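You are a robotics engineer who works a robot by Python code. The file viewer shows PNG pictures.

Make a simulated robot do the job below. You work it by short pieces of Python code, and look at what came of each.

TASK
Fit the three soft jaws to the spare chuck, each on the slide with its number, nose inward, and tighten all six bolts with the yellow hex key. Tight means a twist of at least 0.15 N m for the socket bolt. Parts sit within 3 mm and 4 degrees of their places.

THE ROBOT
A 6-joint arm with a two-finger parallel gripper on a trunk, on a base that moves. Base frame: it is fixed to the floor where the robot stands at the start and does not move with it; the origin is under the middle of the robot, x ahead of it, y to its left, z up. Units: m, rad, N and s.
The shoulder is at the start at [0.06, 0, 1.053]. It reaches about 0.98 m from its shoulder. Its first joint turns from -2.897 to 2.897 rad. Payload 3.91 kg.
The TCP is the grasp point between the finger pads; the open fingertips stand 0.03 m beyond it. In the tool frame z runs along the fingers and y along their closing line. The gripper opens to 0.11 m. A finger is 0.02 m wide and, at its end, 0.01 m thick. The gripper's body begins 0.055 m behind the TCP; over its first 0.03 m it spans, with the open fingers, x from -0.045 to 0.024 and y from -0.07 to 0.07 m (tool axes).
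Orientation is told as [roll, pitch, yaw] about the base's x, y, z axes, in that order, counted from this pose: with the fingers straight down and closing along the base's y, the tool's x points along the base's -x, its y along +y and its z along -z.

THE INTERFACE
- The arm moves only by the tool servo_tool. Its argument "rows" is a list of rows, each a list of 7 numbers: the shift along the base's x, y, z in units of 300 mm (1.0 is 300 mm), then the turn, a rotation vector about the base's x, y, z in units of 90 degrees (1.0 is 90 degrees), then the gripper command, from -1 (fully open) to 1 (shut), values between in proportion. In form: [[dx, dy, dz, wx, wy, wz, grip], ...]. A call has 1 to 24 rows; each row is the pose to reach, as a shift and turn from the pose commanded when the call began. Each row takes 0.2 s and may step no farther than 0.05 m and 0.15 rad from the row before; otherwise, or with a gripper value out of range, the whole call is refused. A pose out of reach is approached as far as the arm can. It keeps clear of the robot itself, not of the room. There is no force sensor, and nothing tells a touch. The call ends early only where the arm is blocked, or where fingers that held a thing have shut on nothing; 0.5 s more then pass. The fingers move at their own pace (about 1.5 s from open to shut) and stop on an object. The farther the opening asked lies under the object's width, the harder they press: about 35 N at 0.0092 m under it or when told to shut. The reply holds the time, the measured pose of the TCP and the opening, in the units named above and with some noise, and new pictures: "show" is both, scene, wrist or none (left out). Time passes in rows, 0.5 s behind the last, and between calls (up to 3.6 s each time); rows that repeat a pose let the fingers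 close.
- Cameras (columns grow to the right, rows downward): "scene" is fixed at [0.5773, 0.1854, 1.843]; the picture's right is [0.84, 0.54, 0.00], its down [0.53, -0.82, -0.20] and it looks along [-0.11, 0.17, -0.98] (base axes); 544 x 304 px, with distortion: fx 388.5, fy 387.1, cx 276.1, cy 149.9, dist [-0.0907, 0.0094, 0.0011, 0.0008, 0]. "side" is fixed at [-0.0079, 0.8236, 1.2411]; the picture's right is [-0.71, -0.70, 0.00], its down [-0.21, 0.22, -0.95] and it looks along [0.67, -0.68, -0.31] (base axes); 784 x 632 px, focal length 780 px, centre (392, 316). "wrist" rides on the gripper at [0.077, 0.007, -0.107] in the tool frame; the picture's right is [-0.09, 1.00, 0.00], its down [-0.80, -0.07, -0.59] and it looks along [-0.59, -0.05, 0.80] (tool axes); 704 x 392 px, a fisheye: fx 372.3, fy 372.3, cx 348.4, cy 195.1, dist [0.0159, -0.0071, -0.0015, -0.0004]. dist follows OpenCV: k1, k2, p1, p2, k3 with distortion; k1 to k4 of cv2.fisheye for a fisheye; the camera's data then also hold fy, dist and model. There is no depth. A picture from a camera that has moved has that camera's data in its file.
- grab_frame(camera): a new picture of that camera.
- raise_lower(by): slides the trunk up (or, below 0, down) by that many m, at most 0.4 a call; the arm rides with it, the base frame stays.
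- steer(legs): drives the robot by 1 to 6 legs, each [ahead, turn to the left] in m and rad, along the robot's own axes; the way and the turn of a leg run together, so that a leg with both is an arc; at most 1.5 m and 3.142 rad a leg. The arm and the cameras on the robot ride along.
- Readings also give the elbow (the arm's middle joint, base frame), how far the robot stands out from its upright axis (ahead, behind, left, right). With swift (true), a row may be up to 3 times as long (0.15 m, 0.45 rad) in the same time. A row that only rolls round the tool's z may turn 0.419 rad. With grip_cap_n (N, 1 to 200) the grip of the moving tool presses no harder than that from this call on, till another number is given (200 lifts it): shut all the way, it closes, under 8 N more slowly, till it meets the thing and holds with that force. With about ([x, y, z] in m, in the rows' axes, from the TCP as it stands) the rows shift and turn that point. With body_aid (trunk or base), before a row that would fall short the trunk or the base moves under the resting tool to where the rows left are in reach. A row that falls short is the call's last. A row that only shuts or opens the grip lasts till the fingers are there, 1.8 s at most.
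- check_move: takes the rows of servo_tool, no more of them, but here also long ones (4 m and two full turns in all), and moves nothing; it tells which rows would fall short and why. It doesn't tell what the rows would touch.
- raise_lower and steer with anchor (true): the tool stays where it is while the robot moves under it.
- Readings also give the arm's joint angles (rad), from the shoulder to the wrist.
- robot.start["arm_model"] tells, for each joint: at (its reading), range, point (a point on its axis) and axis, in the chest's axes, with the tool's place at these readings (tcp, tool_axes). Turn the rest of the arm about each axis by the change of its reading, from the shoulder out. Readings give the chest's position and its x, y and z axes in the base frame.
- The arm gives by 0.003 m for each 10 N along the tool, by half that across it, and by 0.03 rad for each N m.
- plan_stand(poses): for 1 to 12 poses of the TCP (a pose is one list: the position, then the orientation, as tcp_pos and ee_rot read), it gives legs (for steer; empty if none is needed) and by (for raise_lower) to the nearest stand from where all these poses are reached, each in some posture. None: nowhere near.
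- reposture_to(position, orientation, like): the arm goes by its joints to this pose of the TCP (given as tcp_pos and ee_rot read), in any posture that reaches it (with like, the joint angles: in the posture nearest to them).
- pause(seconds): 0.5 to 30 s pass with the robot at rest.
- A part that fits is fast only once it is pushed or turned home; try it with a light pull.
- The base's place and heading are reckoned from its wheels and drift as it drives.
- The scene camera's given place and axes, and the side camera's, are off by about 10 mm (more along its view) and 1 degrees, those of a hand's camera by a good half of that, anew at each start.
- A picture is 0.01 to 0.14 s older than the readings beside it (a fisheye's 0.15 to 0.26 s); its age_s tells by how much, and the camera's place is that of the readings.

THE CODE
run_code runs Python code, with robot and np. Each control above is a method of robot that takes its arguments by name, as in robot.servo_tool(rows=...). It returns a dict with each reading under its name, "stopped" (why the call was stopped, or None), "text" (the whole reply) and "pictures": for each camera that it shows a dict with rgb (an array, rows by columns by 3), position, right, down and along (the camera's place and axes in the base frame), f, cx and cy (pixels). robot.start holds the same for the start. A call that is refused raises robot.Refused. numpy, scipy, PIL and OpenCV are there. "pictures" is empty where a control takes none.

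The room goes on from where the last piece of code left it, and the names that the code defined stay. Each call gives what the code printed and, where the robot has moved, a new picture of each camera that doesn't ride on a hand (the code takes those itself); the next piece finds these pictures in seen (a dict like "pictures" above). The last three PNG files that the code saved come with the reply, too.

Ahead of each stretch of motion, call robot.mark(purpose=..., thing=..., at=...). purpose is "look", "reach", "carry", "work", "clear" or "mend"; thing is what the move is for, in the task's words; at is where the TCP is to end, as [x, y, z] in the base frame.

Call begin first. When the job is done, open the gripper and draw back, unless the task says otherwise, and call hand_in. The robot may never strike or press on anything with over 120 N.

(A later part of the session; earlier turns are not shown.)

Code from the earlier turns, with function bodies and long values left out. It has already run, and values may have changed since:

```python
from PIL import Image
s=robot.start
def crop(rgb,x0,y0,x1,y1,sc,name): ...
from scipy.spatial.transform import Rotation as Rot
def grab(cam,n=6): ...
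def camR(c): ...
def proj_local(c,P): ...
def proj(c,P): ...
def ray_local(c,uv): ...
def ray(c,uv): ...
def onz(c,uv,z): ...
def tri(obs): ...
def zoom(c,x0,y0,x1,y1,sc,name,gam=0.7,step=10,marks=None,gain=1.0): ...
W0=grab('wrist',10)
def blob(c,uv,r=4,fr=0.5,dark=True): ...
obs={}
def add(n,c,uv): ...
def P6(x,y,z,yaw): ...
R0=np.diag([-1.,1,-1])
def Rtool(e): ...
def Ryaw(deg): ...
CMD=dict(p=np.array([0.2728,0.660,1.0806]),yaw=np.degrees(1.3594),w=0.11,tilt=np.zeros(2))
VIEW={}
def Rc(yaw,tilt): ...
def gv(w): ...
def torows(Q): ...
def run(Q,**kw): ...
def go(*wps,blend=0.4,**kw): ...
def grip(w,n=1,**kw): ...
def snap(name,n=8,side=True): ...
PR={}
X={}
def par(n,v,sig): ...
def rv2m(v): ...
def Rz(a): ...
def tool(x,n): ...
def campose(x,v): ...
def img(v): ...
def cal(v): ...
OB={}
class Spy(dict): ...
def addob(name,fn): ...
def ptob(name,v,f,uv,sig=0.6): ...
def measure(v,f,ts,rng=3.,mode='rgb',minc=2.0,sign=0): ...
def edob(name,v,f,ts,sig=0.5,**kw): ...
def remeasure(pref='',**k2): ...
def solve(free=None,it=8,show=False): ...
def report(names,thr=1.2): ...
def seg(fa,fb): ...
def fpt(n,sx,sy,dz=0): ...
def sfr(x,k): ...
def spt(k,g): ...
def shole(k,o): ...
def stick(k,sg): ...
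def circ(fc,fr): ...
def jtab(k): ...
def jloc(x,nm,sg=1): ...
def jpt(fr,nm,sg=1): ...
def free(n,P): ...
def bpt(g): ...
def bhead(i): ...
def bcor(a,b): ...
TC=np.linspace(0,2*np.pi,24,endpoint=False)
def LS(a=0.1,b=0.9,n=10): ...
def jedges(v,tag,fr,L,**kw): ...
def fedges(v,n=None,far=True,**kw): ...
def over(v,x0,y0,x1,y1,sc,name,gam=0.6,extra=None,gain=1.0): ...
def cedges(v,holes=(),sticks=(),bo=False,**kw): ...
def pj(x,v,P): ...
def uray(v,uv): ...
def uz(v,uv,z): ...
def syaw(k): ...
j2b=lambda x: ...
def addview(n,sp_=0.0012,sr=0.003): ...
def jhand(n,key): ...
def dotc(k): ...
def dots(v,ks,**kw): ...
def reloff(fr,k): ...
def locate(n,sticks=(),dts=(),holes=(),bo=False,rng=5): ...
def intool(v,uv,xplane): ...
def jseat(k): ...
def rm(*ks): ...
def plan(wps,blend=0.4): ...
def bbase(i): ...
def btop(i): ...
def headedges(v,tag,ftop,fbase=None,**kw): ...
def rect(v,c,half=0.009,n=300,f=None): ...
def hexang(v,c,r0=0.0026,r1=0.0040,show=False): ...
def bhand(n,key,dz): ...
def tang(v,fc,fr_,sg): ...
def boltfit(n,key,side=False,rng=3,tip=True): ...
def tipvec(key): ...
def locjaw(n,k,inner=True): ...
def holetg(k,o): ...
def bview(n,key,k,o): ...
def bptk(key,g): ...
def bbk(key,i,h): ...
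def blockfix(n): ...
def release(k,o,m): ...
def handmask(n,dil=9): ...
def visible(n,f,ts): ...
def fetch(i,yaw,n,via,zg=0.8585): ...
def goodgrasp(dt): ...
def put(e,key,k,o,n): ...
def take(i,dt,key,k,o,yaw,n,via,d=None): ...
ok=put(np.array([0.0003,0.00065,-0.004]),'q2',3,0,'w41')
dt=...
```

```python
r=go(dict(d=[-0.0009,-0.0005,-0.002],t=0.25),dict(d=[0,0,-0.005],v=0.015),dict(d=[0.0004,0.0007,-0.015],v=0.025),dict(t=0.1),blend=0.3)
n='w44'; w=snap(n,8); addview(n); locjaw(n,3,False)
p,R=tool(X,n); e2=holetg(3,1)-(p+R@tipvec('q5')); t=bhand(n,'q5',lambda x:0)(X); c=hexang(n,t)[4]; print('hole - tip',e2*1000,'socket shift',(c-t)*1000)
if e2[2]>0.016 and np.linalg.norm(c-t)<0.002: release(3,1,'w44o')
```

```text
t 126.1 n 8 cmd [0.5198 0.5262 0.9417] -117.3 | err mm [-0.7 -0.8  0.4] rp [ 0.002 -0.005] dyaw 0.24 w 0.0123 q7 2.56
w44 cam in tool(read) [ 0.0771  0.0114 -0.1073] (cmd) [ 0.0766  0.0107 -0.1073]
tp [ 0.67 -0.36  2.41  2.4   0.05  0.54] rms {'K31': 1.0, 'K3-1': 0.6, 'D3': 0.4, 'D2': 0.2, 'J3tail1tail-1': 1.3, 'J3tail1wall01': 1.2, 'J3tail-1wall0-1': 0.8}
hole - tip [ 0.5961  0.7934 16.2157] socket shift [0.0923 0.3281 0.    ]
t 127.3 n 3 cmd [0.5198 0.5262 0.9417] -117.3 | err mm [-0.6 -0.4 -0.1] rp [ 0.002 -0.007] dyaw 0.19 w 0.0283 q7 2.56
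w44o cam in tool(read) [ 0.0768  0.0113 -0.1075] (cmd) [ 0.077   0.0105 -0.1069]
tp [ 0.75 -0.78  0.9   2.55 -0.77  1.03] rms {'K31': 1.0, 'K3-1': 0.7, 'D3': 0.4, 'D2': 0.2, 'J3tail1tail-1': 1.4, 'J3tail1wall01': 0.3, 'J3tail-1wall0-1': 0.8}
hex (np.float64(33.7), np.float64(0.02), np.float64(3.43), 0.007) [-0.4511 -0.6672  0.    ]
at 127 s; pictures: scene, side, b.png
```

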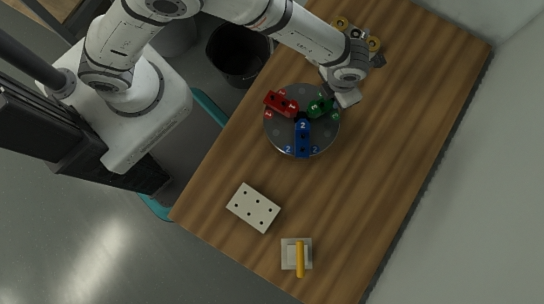

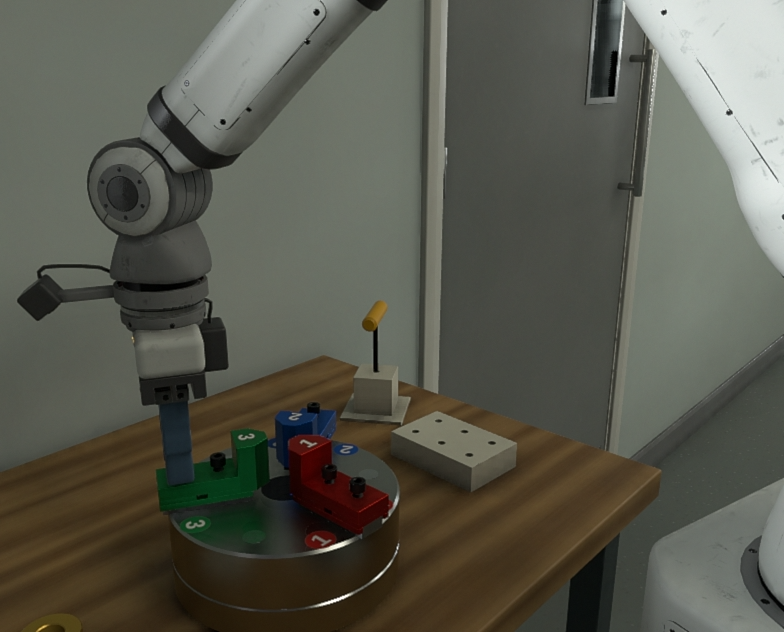

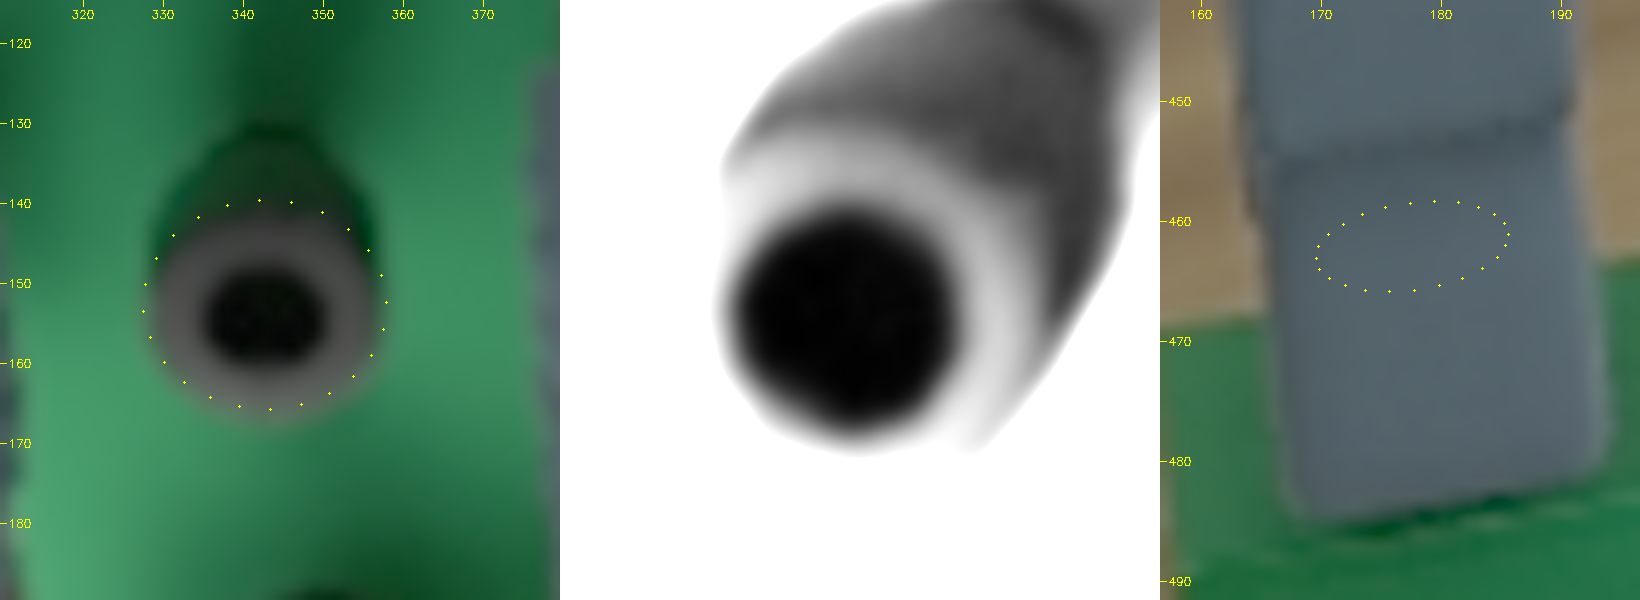

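```python
import time; t0=time.time()
solve(it=4); print(time.time()-t0); report(['he','sd','sdi','wi','ch','chs','seat','o1','o2','o3'],2.5)
par('ks',[0.0085,0.043,0.0032,0.11],[.002,.004,.0005,.03])
par('kw',[0.663,0.155,0.929,0,0,np.radians(-55.8)],[.01,.01,.01,.05,.05,.1])
def kworld(key='kw'): return lambda x:(x[key][:3],rv2m([x[key][3],x[key][4],0])@Rz(x[key][5])@R0)
def kp(fr,g): 
    def f(x): p,R=fr(x); return p+R@np.array(g(x))
    return f
def cyl(v,fa,fb,frad,sg):
    def f(x,t):
        A,B=fa(x),fb(x); n=np.cross(B-A,A-campose(x,v)[0]); n/=np.linalg.norm(n); return A+(B-A)*t[:,None]+sg*frad(x)*n
    return f
def handle_edges(v,fr,ts,**kw):
    for sg in(1,-1): edob('kh%d'%sg,v,cyl(v,kp(fr,lambda x:[x['ks'][1],0,0]),kp(fr,lambda x:[-x['ks'][1],0,0]),lambda x:x['ks'][0],sg),ts,0.4,**kw)
def shaft_edges(v,fr,z0,z1,n=14,**kw):
    for sg in(1,-1): edob('ks%d'%sg,v,cyl(v,kp(fr,lambda x:[0,0,0]),kp(fr,lambda x:[0,0,1.]),lambda x:x['ks'][2],sg),np.linspace(z0,z1,n),0.3,mode='lum',**kw)
def endcap(v,fr,sx,**kw):
    def f(x,t):
        p,R=fr(x); return p+np.c_[0*t+sx*x['ks'][1],(x['ks'][0]-.0004)*np.cos(t),(x['ks'][0]-.0004)*np.sin(t)]@R.T
    u=pj(X,v,f(X,TC)); c0=pj(X,v,fr(X)[0])[0]; ax=u.mean(0)-c0; a=TC[np.argmax(u@ax)]
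    edob('kc%d'%sx,v,f,a+np.linspace(-.9,.9,7),0.5,**kw)
fr=kworld(); VIEW['w44o']['scene']=grab('scene',10); VIEW['w44o']['side']=grab('side',12)
for rng in(4,2):
    handle_edges('sc:w44o',fr,LS(.1,.9,10),rng=rng/1.5); handle_edges('sd:w44o',fr,LS(.1,.9,8),rng=rng); shaft_edges('sd:w44o',fr,0.025,0.07,rng=2.2)
    for v in('sc:w44o','sd:w44o'):
        for sx in(1,-1): endcap(v,fr,sx,rng=rng)
    solve(['kw','ks'])
report(['kw','ks'],2.5)
Image.fromarray(np.hstack([over('sd:w44o',340,290,410,380,10,None),over('sc:w44o',275,230,320,290,15,None)])).save('a.png')
zoom(VIEW['w42'],400,0,704,392,3,'b.png',step=50)
```

```text
5.616283893585205
he [ 2.17  2.48 -5.44  1.9  -5.6   2.12] +- [0.27 0.13 0.42 1.39 1.67 1.27]
sd [ 1.54 -6.15 -7.85 -1.39  5.87 -8.38] +- [1.76 1.42 1.24 1.14 1.12 1.39]
sdi [  -0.28 -215.98   43.39   -0.63] +- [  3.03 683.7  695.53   1.94]
wi [  -0.36 -184.6    12.67   -0.82] +- [  1.27 612.23 533.69   1.05]
ch [ 479.45  446.9   891.01 3188.79] +- [0.2  0.21 0.39 1.  ]
chs [56.16 88.05 11.5 ] +- [0.15 0.18 0.14]
seat [15.82] +- [0.16]
o1 [-0.03 -0.27 -1.08] +- [0.14 0.08 1.84]
o2 [ 0.2  -0.44  3.15] +- [0.13 0.05 1.09]
o3 [ 0.15 -0.16  5.4 ] +- [0.13 0.06 1.33]
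bad []
kw [ 662.36  154.61  929.45   34.6    50.25 -944.52] +- [0.27 0.26 0.24 5.04 5.57 5.75]
ks [  9.27  43.91   2.82 110.  ] +- [ 0.14  0.33  0.11 30.  ]
bad []
at 127 s; pictures: a.png, b.png
```

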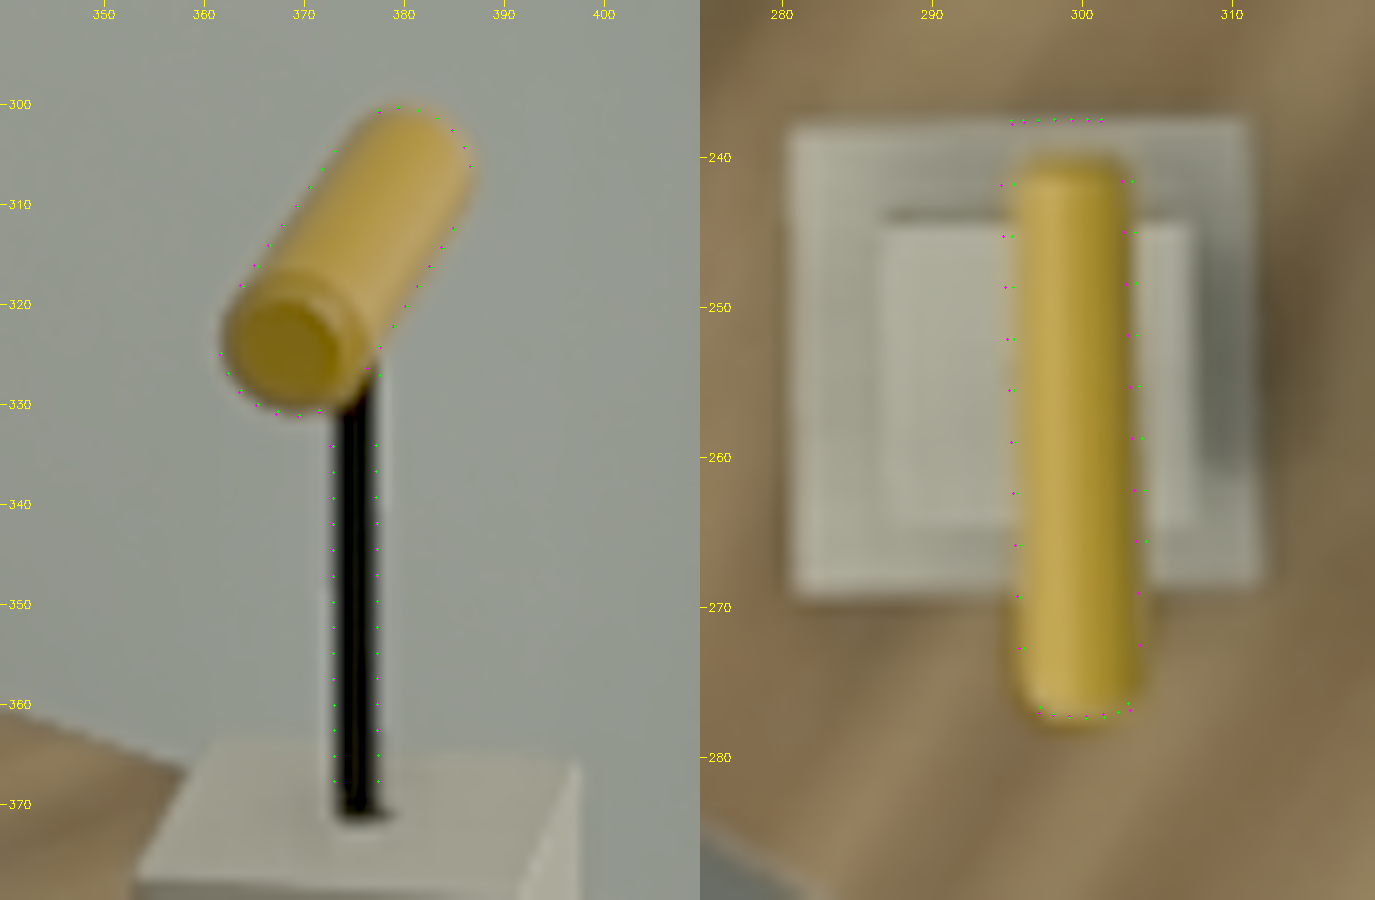

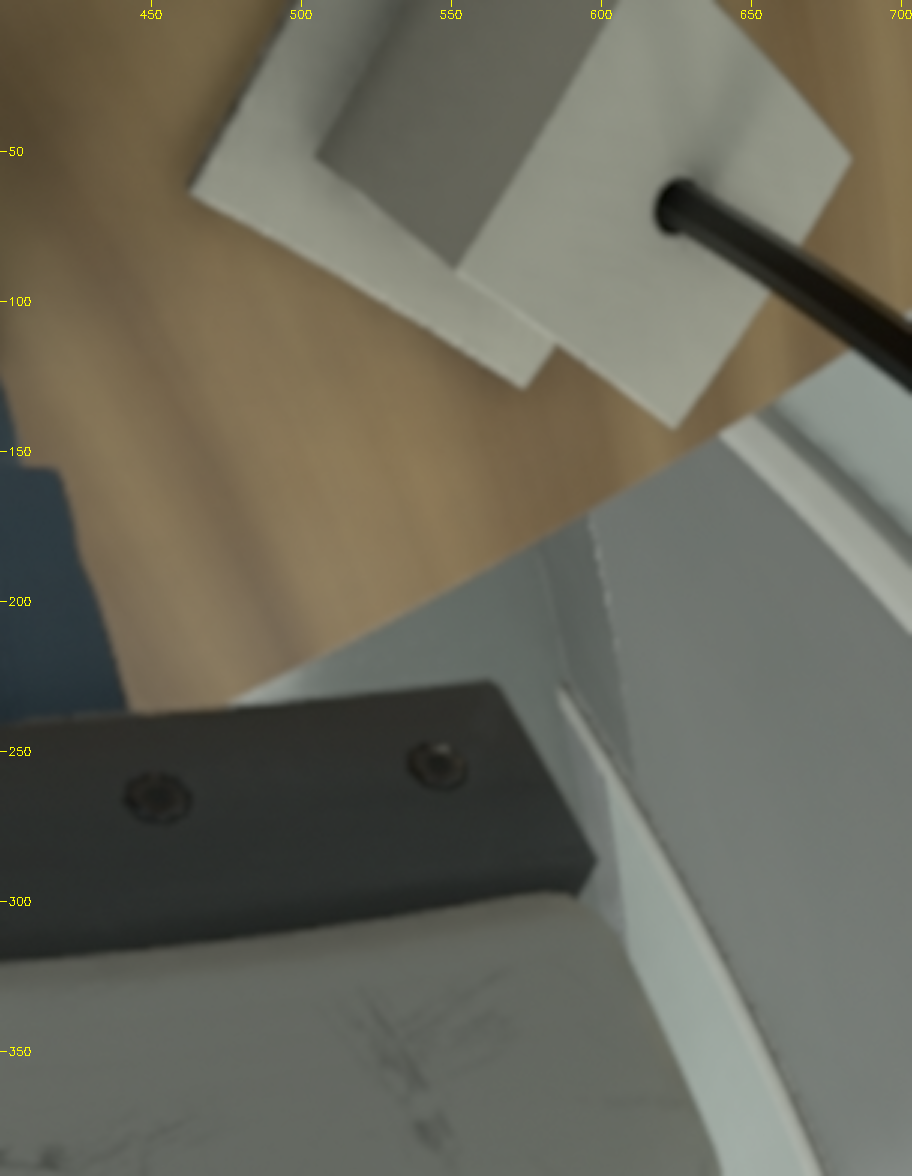

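```python
rm('sc:w44o/kc1','sc:w44o/kc-1','sd:w44o/kc1','sd:w44o/kc-1')
ptob('ke1','sc:w44o',kp(fr,lambda x:[x['ks'][1],0,0]),(299.4,239.8),0.5); ptob('ke2','sc:w44o',kp(fr,lambda x:[-x['ks'][1],0,0]),(299.8,277.8),0.5)
ptob('ke1','sd:w44o',kp(fr,lambda x:[x['ks'][1],0,0]),(368.3,324.8),0.4)
par('hold',[0.660,0.156,0.852,np.radians(-56)],[.01,.01,.01,.05]); par('hs',[0.026,0.0045],[.003,.001])
def hcor(a,b): return lambda x:x['hold'][:3]+Rz(x['hold'][3])@np.array([a*x['hs'][0],b*x['hs'][0],0])
for v,L in {'w42':[((-1,-1),(551.5,89.3)),((1,-1),(624.5,142.8)),((1,1),(684,52.3))],'sd':[((-1,1),(353,377.3)),((-1,-1),(391.5,379)),((1,-1),(398,365.5))],'sc':[((-1,1),(307.5,244.2)),((-1,-1),(286.6,244.4))]}.items():
    for ab,uv in L: ptob('h%d%d'%ab,v,hcor(*ab),uv,0.7)
solve(['kw','ks','hold','hs'])
shaft_edges('w42',fr,0.045,0.072,rng=6); shaft_edges('w39',fr,0.035,0.07,rng=6)
solve(['kw','ks','hold','hs','tp_w42','tp_w39']); remeasure('/ks',rng=2); remeasure('/kh',rng=2); solve(['kw','ks','hold','hs','tp_w42','tp_w39'])
report(['kw','ks','hold','hs','tp_w42','tp_w39'],1.8)
over('w39',500,0,704,392,3,'a.png')
```

```text
kw [ 665.22  151.91  927.71   16.1    36.06 -957.09] +- [0.48 0.52 0.4  7.88 7.67 7.21]
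ks [  9.42  42.95   3.29 110.  ] +- [ 0.14  0.78  0.03 30.  ]
hold [ 661.34  153.89  853.35 -966.21] +- [0.62 0.61 0.78 5.34]
hs [25.11  4.5 ] +- [0.24 1.  ]
tp_w42 [ 0.12 -0.77 -0.27 -0.66  0.39  4.46] +- [0.08 0.1  0.19 2.2  1.83 1.01]
tp_w39 [ 0.61 -0.35  0.36 -0.8   1.03  0.21] +- [0.1  0.14 0.31 2.74 2.21 1.34]
bad [('w15/J3sh1tip1', 2.2), ('w16/J3sh1tip1', 2.2), ('w18/J1sh1tip1', 2.1), ('w17/J3tail1wall01', 1.9)]
at 127 s; pictures: a.png
```

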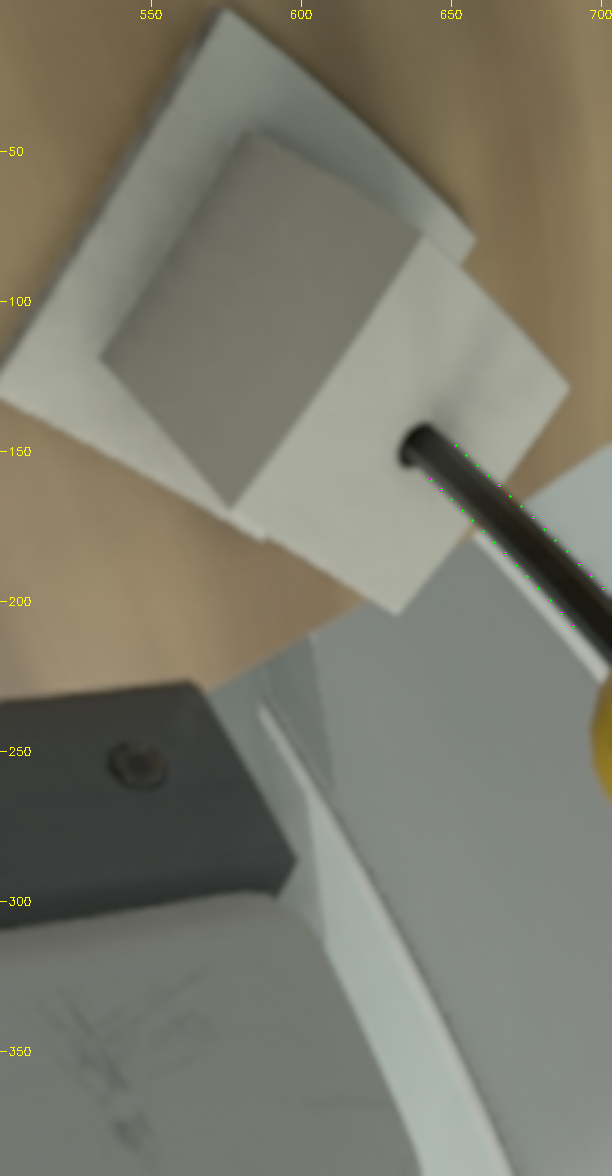

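```python
kc,kR=kworld()(X)
robot.mark(purpose='reach',thing='yellow hex key',at=[float(v) for v in kc+[0,0,0.006]])
pp=kc-kR[:,2]*0.058
r=go(dict(z=0.98,v=0.12),dict(p=[0.59,0.36,1.0],yaw=-92,w=0.04),dict(p=pp+[0,0,0.008],yaw=np.degrees(X['kw'][5]),tilt=X['kw'][3:5].copy()),dict(p=pp,v=0.05),dict(t=0.2))
w=snap('w45',10); addview('w45'); over('w45',170,0,520,270,3.5,'a.png',extra=[kp(kworld(),lambda x:[sx*0.043,0,0])(X) for sx in(-1,0,1)]+[hcor(a,b)(X) for a in(1,-1) for b in(1,-1)])
w['side']=grab('side',12); zoom(w['side'],150,390,400,540,6,'b.png',gam=.55)
```

```text
t 130.7 n 16 cmd [0.6673 0.151  0.9857] -54.84 | err mm [ 1.  -0.9  0.7] rp [-0.018  0.034] dyaw 0.12 w 0.0392 q7 0.745
w45 cam in tool(read) [ 0.0743  0.0075 -0.1074] (cmd) [ 0.0731  0.0074 -0.1082]
at 131 s; pictures: scene, side, a.png, b.png
```

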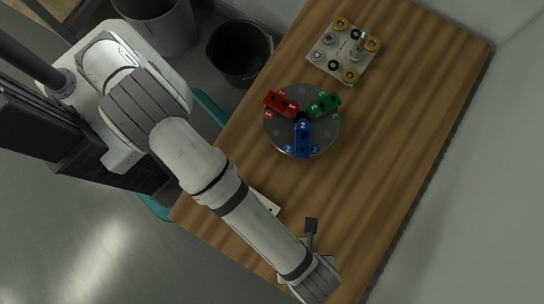

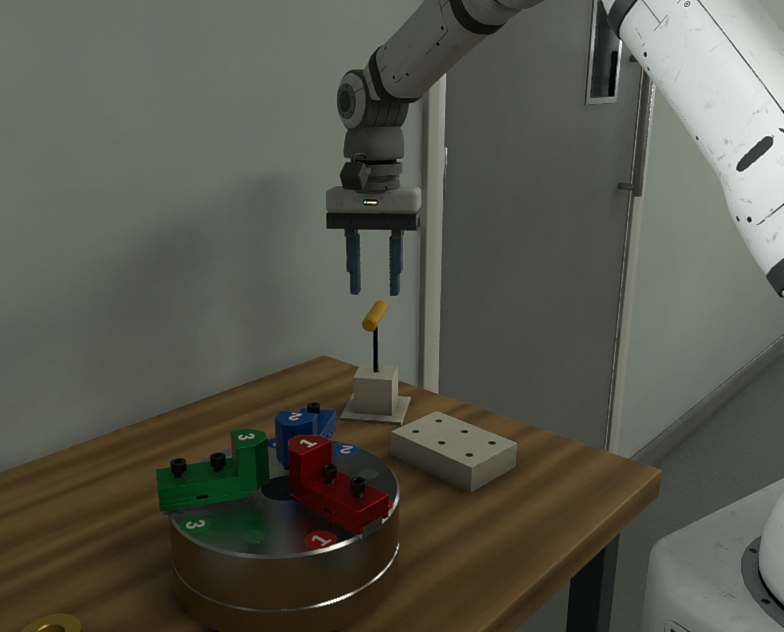

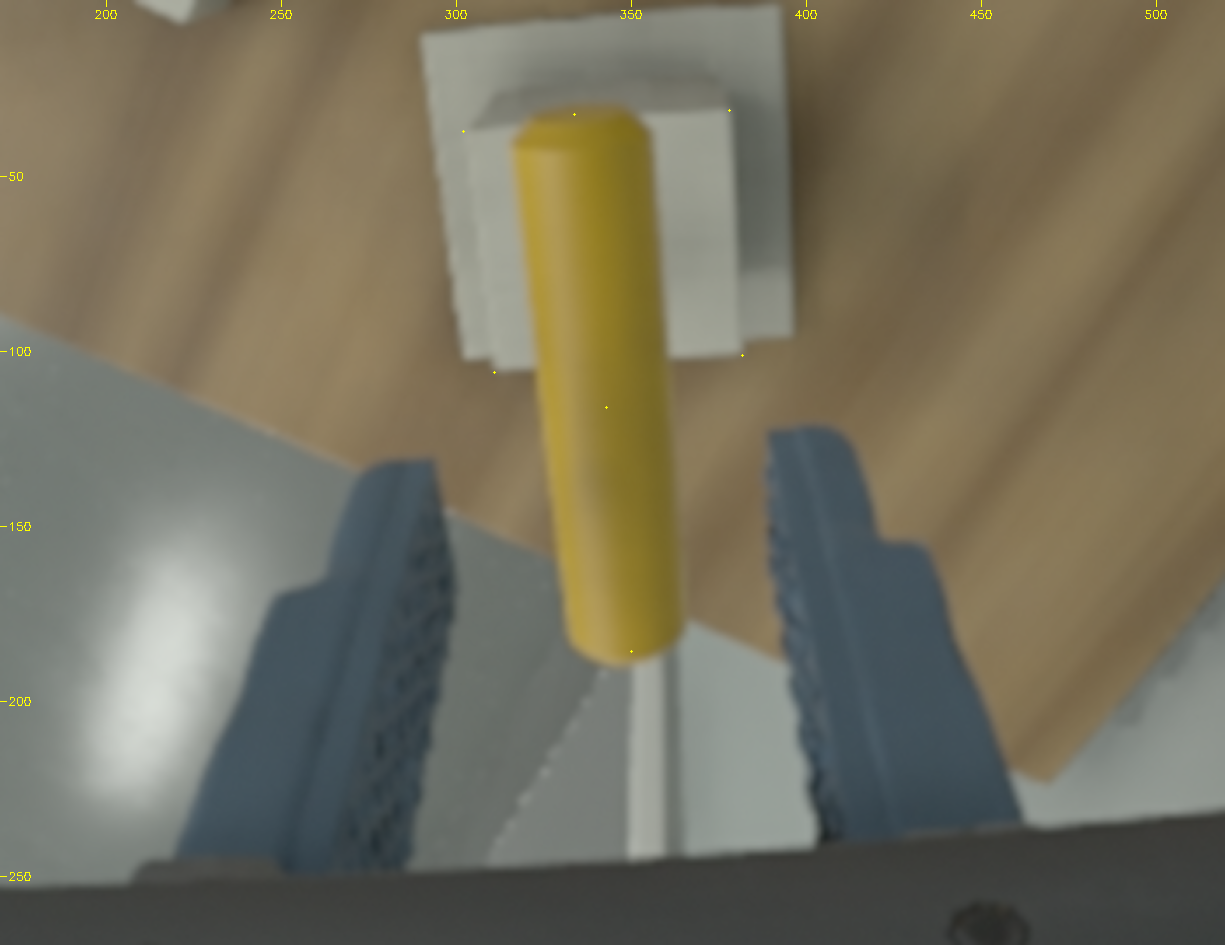

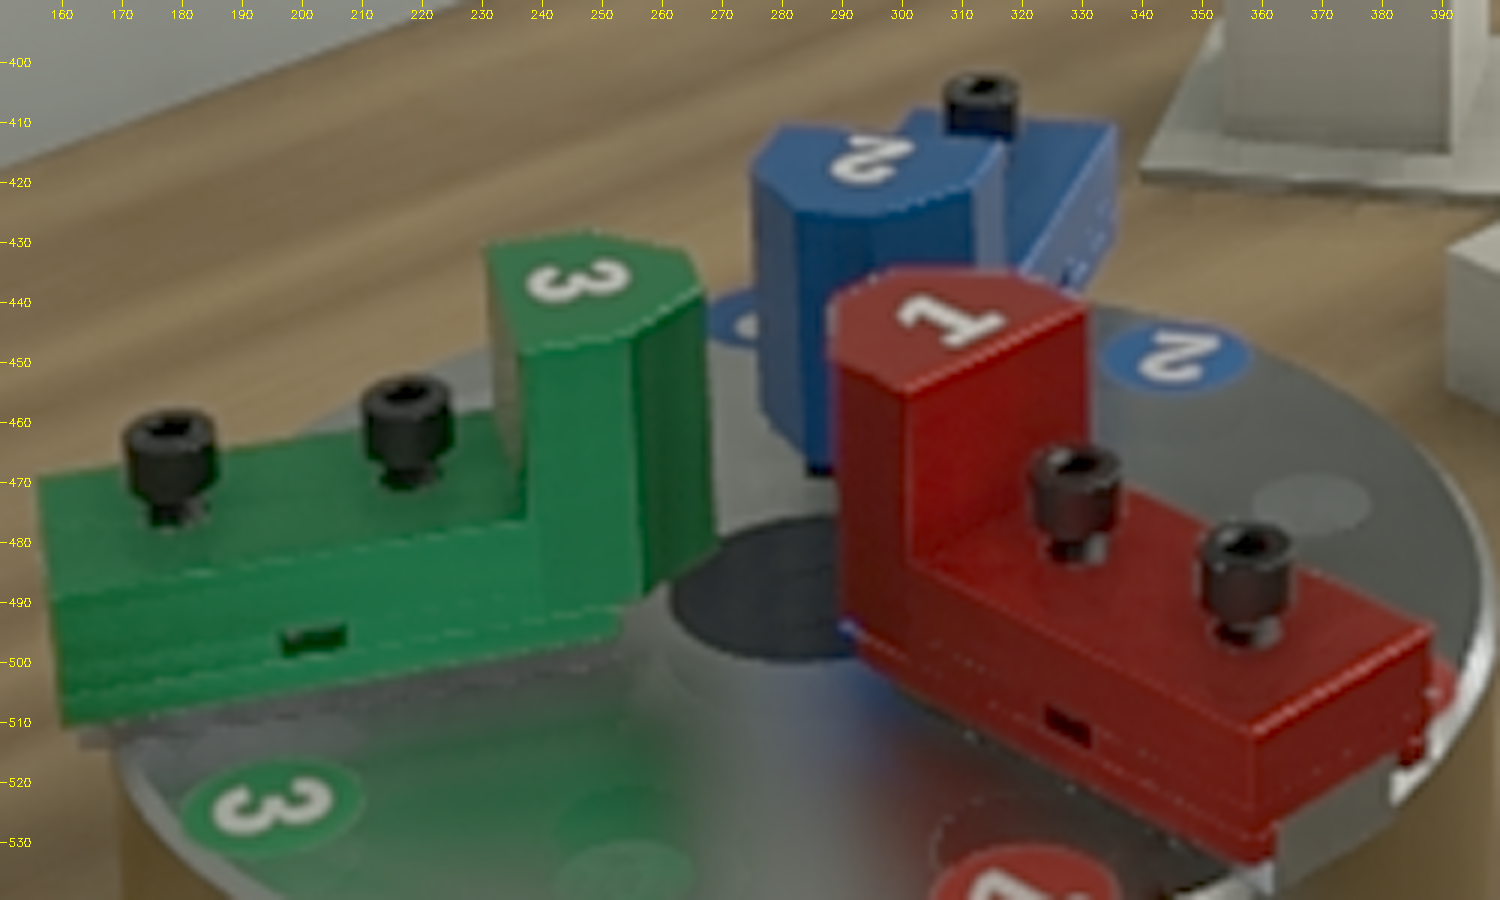

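```python
def endcap(v,fr,sx,**kw):
    def f(x,t):
        p,R=fr(x); return p+np.c_[0*t+sx*x['ks'][1],.0064*np.cos(t),.0064*np.sin(t)]@R.T
    u=pj(X,v,f(X,TC)); c0=pj(X,v,fr(X)[0])[0]; ax=u.mean(0)-c0; a=TC[np.argmax(u@ax)]
    edob('kc%d'%sx,v,f,a+np.linspace(-.6,.6,7),0.6,**kw)
fr=kworld()
rm('sc:w44o/kh1','sc:w44o/kh-1')
for rng in(4,2):
    handle_edges('w45',fr,LS(.08,.9,20),rng=rng)
    for sx in(1,-1): endcap('w45',fr,sx,rng=rng)
    edob('ho1','w45',seg(hcor(-1,1),hcor(1,1)),LS(),0.5,rng=rng)
    edob('ho2','w45',seg(hcor(1,-1),hcor(1,1)),np.r_[.03,.07,.11,.8,.85,.9,.95],0.5,rng=rng)
    edob('ho3','w45',seg(hcor(-1,-1),hcor(-1,1)),np.r_[.05,.1,.15,.8,.85,.9,.95],0.5,rng=rng)
    solve(['kw','ks','hold','hs','tp_w45','tp_w42','tp_w39'])
for sy,uv in((-1,None),(1,None)): pass
report(['kw','ks','hold','hs','tp_w45'],2.3)
p,R=tool(X,'w45'); kc,kR=fr(X); print('key in tool',R.T@(kc-p)*1000,'rot',Rot.from_matrix(R.T@kR).as_rotvec(),'world rot',Rot.from_matrix(kR@R.T).as_rotvec())
print({k:round(float(np.sqrt(np.mean(fn(X)**2))),1) for k,(fn,u) in OB.items() if 'kw' in u})
print('shaft at holder top - hole',(kc+kR[:,2]*(kc[2]-X['hold'][2])-X['hold'][:3])*1000)
over('w45',270,0,420,210,5,'a.png')
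```

```text
kw [ 664.36  152.6   928.24    6.17   25.28 -973.24] +- [0.41 0.42 0.37 6.96 6.56 3.49]
ks [  9.25  41.85   3.28 110.  ] +- [ 0.07  0.32  0.03 30.  ]
hold [ 661.13  153.88  853.47 -966.37] +- [0.4  0.45 0.63 3.96]
hs [25.   4.5] +- [0.14 1.  ]
tp_w45 [-0.31 -0.12  0.8   0.89 -0.82  1.43] +- [0.39 0.44 0.92 2.56 2.71 2.67]
bad []
key in tool [ 2.1432 -0.4416 59.088 ] rot [-0.0001 -0.0158  0.0197] world rot [-0.0135 -0.0089 -0.0195]
{'sd:w44o/kh1': 0.3, 'sd:w44o/kh-1': 1.6, 'sd:w44o/ks1': 1.0, 'sd:w44o/ks-1': 0.7, 'sc:w44o/ke1': 0.3, 'sc:w44o/ke2': 1.3, 'sd:w44o/ke1': 0.7, 'w42/ks1': 0.3, 'w42/ks-1': 0.2, 'w39/ks1': 0.1, 'w39/ks-1': 0.2, 'w45/kh1': 0.5, 'w45/kh-1': 0.3, 'w45/kc1': 0.2, 'w45/kc-1': 0.4}
shaft at holder top - hole [ 1.3449 -0.8199  0.0253]
at 131 s; pictures: a.png
```

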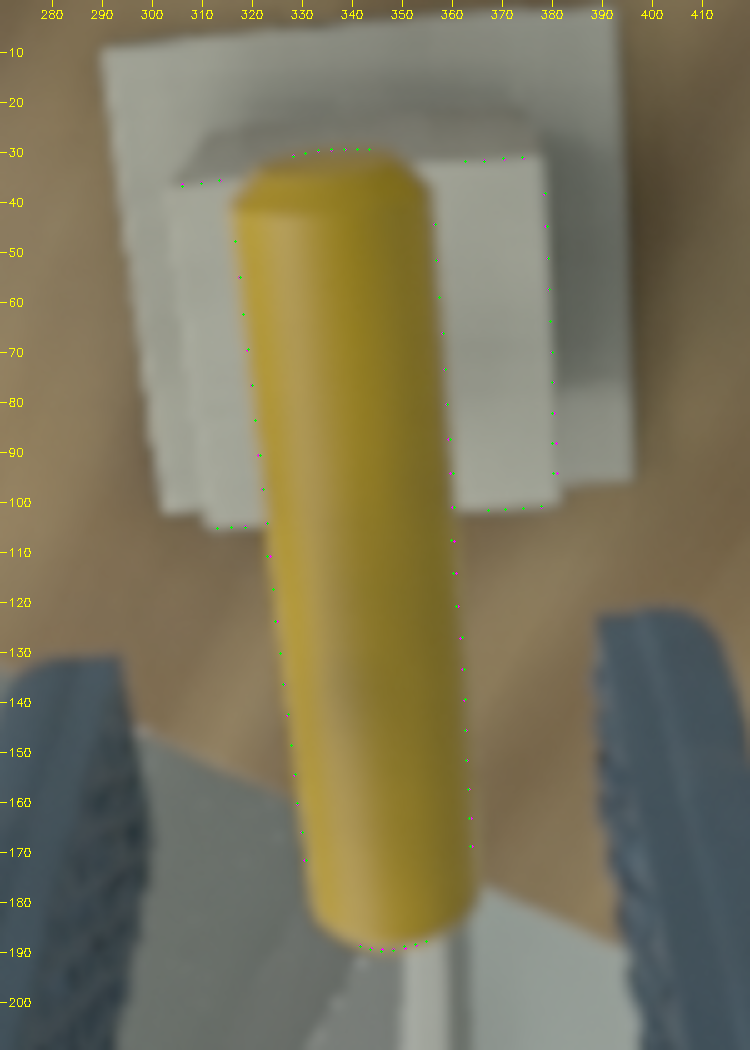

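```python
W0['rd']={k:v for k,v in s.items() if k!='pictures'}; W0['cmd']=None; VIEW['w0']=W0; addview('w0'); PR['tp_w0'][1][:]=[.006,.006,.0012,.002,.002,.01]
for i in range(6): ptob('b%d'%i,'w0',bhead(i),obs['b%d'%i]['w0'],0.6)
ptob('j3a','w0',jpt(jtab(3),'hi'),blob(W0,(672,49),5),0.6); ptob('j3b','w0',jpt(jtab(3),'ho'),blob(W0,(666.7,71.5),5),0.6); ptob('j2b','w0',jpt(jtab(2),'ho'),blob(W0,(674,165.3),4),0.6)
solve(['tp_w0'])
for rng in(3,2):
    shaft_edges('w0',fr,0.02,0.068,rng=2); handle_edges('w0',fr,LS(.08,.8,14),rng=rng); endcap('w0',fr,1,rng=rng)
    edob('ho1','w0',seg(hcor(-1,1),hcor(1,1)),LS(),0.5,rng=rng); edob('ho2','w0',seg(hcor(1,-1),hcor(1,1)),LS(.5,.9,5),0.5,rng=rng); edob('ho3','w0',seg(hcor(-1,-1),hcor(-1,1)),LS(),0.5,rng=rng)
    solve(['kw','ks','hold','hs','tp_w45','tp_w42','tp_w39','tp_w0'])
report(['kw','ks','hold','hs','tp_w45','tp_w0'],2.3)
p,R=tool(X,'w45'); kc,kR=fr(X); print('key in tool',R.T@(kc-p)*1000,'rot',Rot.from_matrix(R.T@kR).as_rotvec(),'world rot',Rot.from_matrix(kR@R.T).as_rotvec())
print({k:round(float(np.sqrt(np.mean(fn(X)**2))),1) for k,(fn,u) in OB.items() if 'tp_w0' in u})
over('w0',540,140,660,250,9,'a.png')
```

```text
kw [ 664.25  152.72  928.4    10.68   29.37 -973.78] +- [0.32 0.32 0.3  4.08 3.97 3.42]
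ks [  9.21  41.86   3.24 110.  ] +- [ 0.06  0.25  0.03 30.  ]
hold [ 661.05  154.    853.64 -967.3 ] +- [0.3  0.3  0.4  3.84]
hs [25.02  4.5 ] +- [0.12 1.  ]
tp_w45 [-0.45 -0.04  0.68  0.79 -1.67  1.27] +- [0.33 0.38 0.77 2.4  2.5  2.62]
tp_w0 [-1.57 -3.39 -1.71 -0.85  0.86 -3.32] +- [1.19 0.82 0.7  1.63 1.75 2.83]
bad [('w0/ho2', 2.5)]
key in tool [ 2.2106 -0.4323 58.8081] rot [ 0.0013 -0.0092  0.0201] world rot [-0.0089 -0.0039 -0.0199]
{'w0/b0': 0.1, 'w0/b1': 0.1, 'w0/b2': 0.1, 'w0/b3': 0.1, 'w0/b4': 0.1, 'w0/b5': 0.3, 'w0/j3a': 1.1, 'w0/j3b': 0.9, 'w0/j2b': 0.7, 'w0/ks1': 1.3, 'w0/ks-1': 1.3, 'w0/kh1': 0.2, 'w0/kh-1': 0.4, 'w0/kc1': 0.1, 'w0/ho1': 0.1, 'w0/ho2': 2.5, 'w0/ho3': 0.3}
at 131 s; pictures: a.png
```

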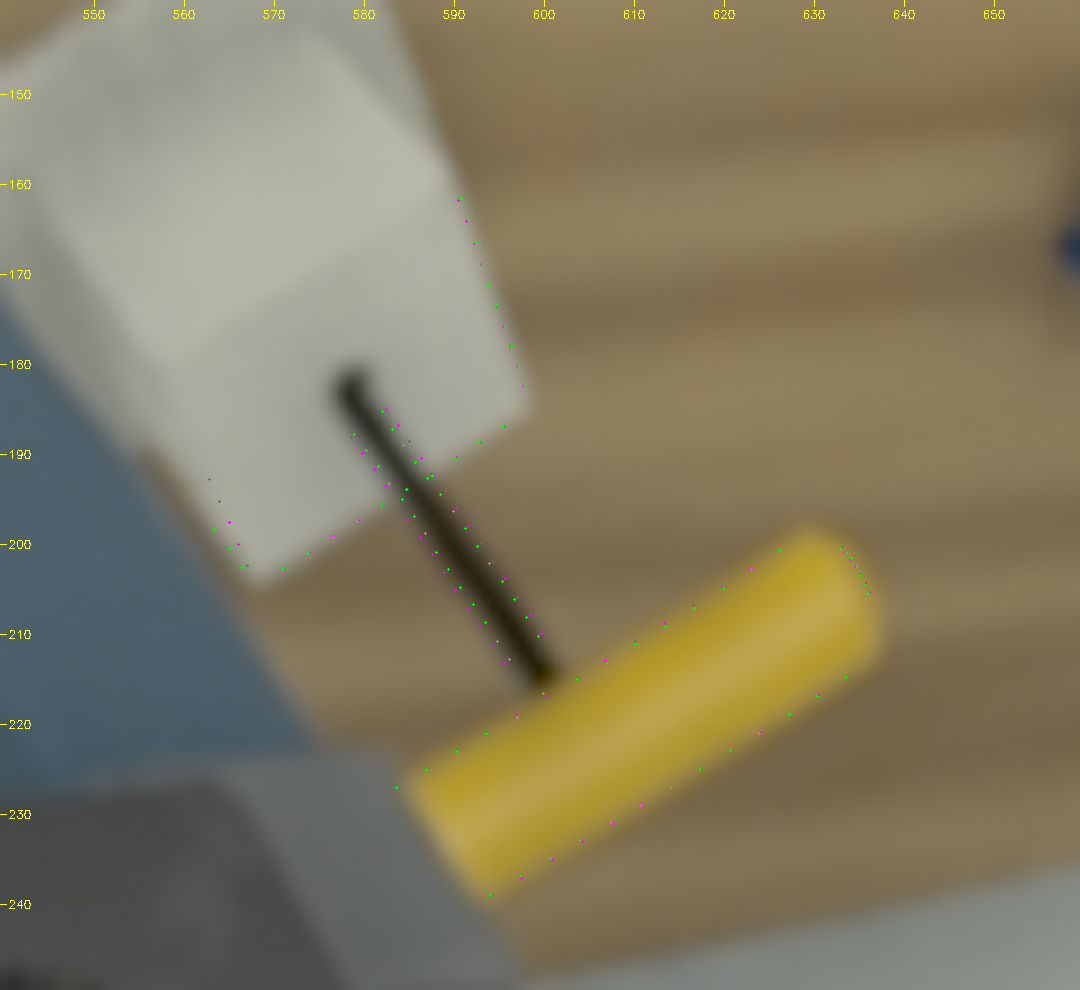

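```python
rm('w0/ho2')
d=kc-kR[:,2]*0.004-p
r=go(dict(d=d*np.array([0.6,0.6,0.3]),yaw=-55.95,tilt=[0.009,0.031],v=0.07),dict(d=d*np.array([0.4,0.4,0.7]),v=0.07),dict(t=0.2))
w=snap('w46',10); addview('w46')
for rng in(5,2):
    handle_edges('w46',fr,LS(.08,.75,20),rng=rng); endcap('w46',fr,1,rng=rng)
    edob('ho1','w46',seg(hcor(-1,1),hcor(1,1)),LS(.05,.8),0.5,rng=rng)
    edob('ho3','w46',seg(hcor(-1,-1),hcor(-1,1)),LS(),0.5,rng=rng)
    solve(['kw','ks','hold','hs','tp_w45','tp_w46','tp_w42','tp_w39','tp_w0'])
report(['kw','ks','tp_w46'],2.3)
p,R=tool(X,'w46'); kc,kR=fr(X); print('key in tool',R.T@(kc-p)*1000,'rot',Rot.from_matrix(R.T@kR).as_rotvec(),'world rot',Rot.from_matrix(kR@R.T).as_rotvec())
over('w46',250,0,450,260,4,'a.png')
```

```text
t 132.2 n 7 cmd [0.6638 0.1536 0.931 ] -55.95 | err mm [ 0.1 -0.3  1.6] rp [-0.016  0.025] dyaw 0.14 w 0.0392 q7 0.771
w46 cam in tool(read) [ 0.0736  0.0074 -0.1052] (cmd) [ 0.0734  0.0066 -0.1069]
kw [ 664.17  152.83  928.42   10.3    29.35 -971.97] +- [0.31 0.31 0.29 3.91 3.81 2.56]
ks [  9.25  41.88   3.24 110.  ] +- [ 0.05  0.24  0.03 30.  ]
tp_w46 [ 0.17 -1.04 -0.78  1.23  0.   -0.44] +- [0.25 0.3  0.72 2.31 2.25 2.4 ]
bad []
key in tool [0.3241 0.4638 3.3988] rot [ 0.0009 -0.001  -0.0017] world rot [-0.0013  0.0001  0.0017]
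at 132 s; pictures: scene, side, a.png
```

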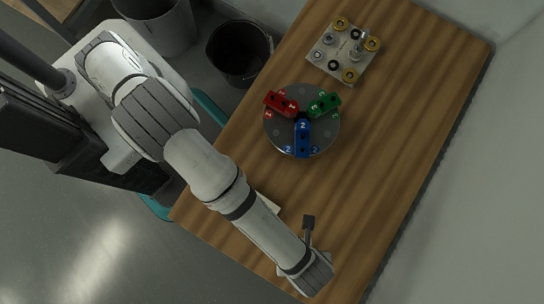

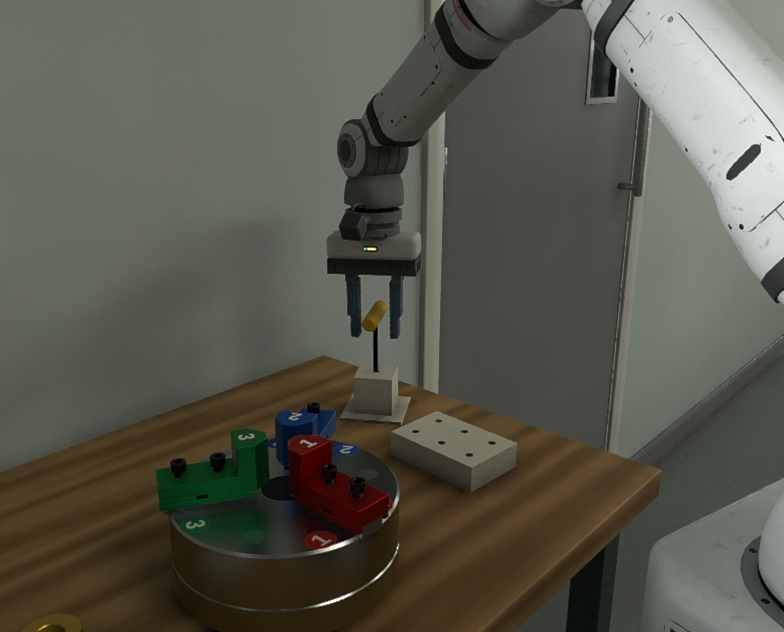

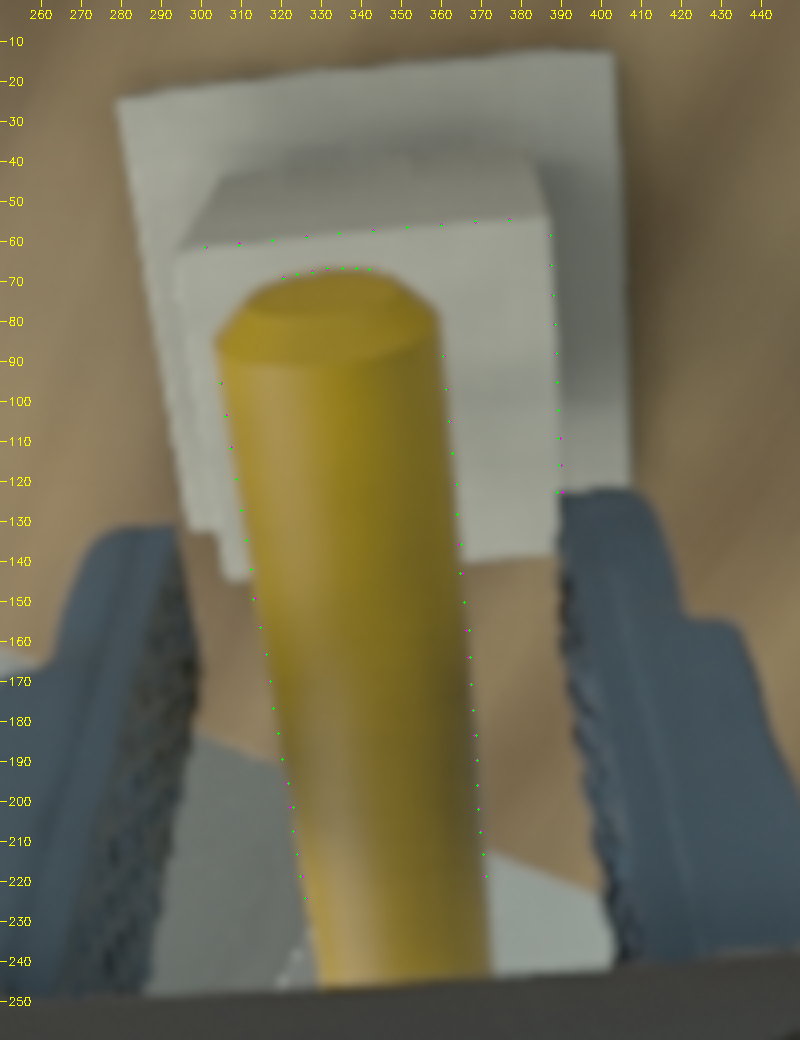

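```python
KEYCMD=dict(CMD)
r=grip(0.0,2)
w=snap('w47',8); addview('w47')
robot.mark(purpose='carry',thing='yellow hex key',at=[0.52,0.526,1.04])
assert 0.016<r['grip_width']<0.0195
r=go(dict(d=-kR[:,2]*0.05,v=0.06),dict(d=[0,0,0.03],tilt=[0,0],v=0.08),dict(t=0.15))
w=snap('w48',10); addview('w48'); w['side']=grab('side',12)
Image.fromarray(np.hstack([zoom(VIEW[n],270,30,420,260,4,None) for n in('w47','w48')])).save('a.png'); zoom(w['side'],330,220,420,390,7,'b.png')
```

```text
t 133.1 n 2 cmd [0.6638 0.1536 0.931 ] -55.95 | err mm [ 0.1 -0.3  1.3] rp [-0.02   0.026] dyaw 0.2 w 0.0179 q7 0.771
w47 cam in tool(read) [ 0.0736  0.007  -0.1053] (cmd) [ 0.0733  0.0065 -0.1067]
t 135.1 n 9 cmd [0.6653 0.1531 1.011 ] -55.95 | err mm [-0.6 -1.7  0. ] rp [ 0.006 -0.001] dyaw 0.14 w 0.0179 q7 0.773
w48 cam in tool(read) [ 0.0765  0.0104 -0.1074] (cmd) [ 0.0755  0.0081 -0.1074]
at 135 s; pictures: scene, side, a.png, b.png
```

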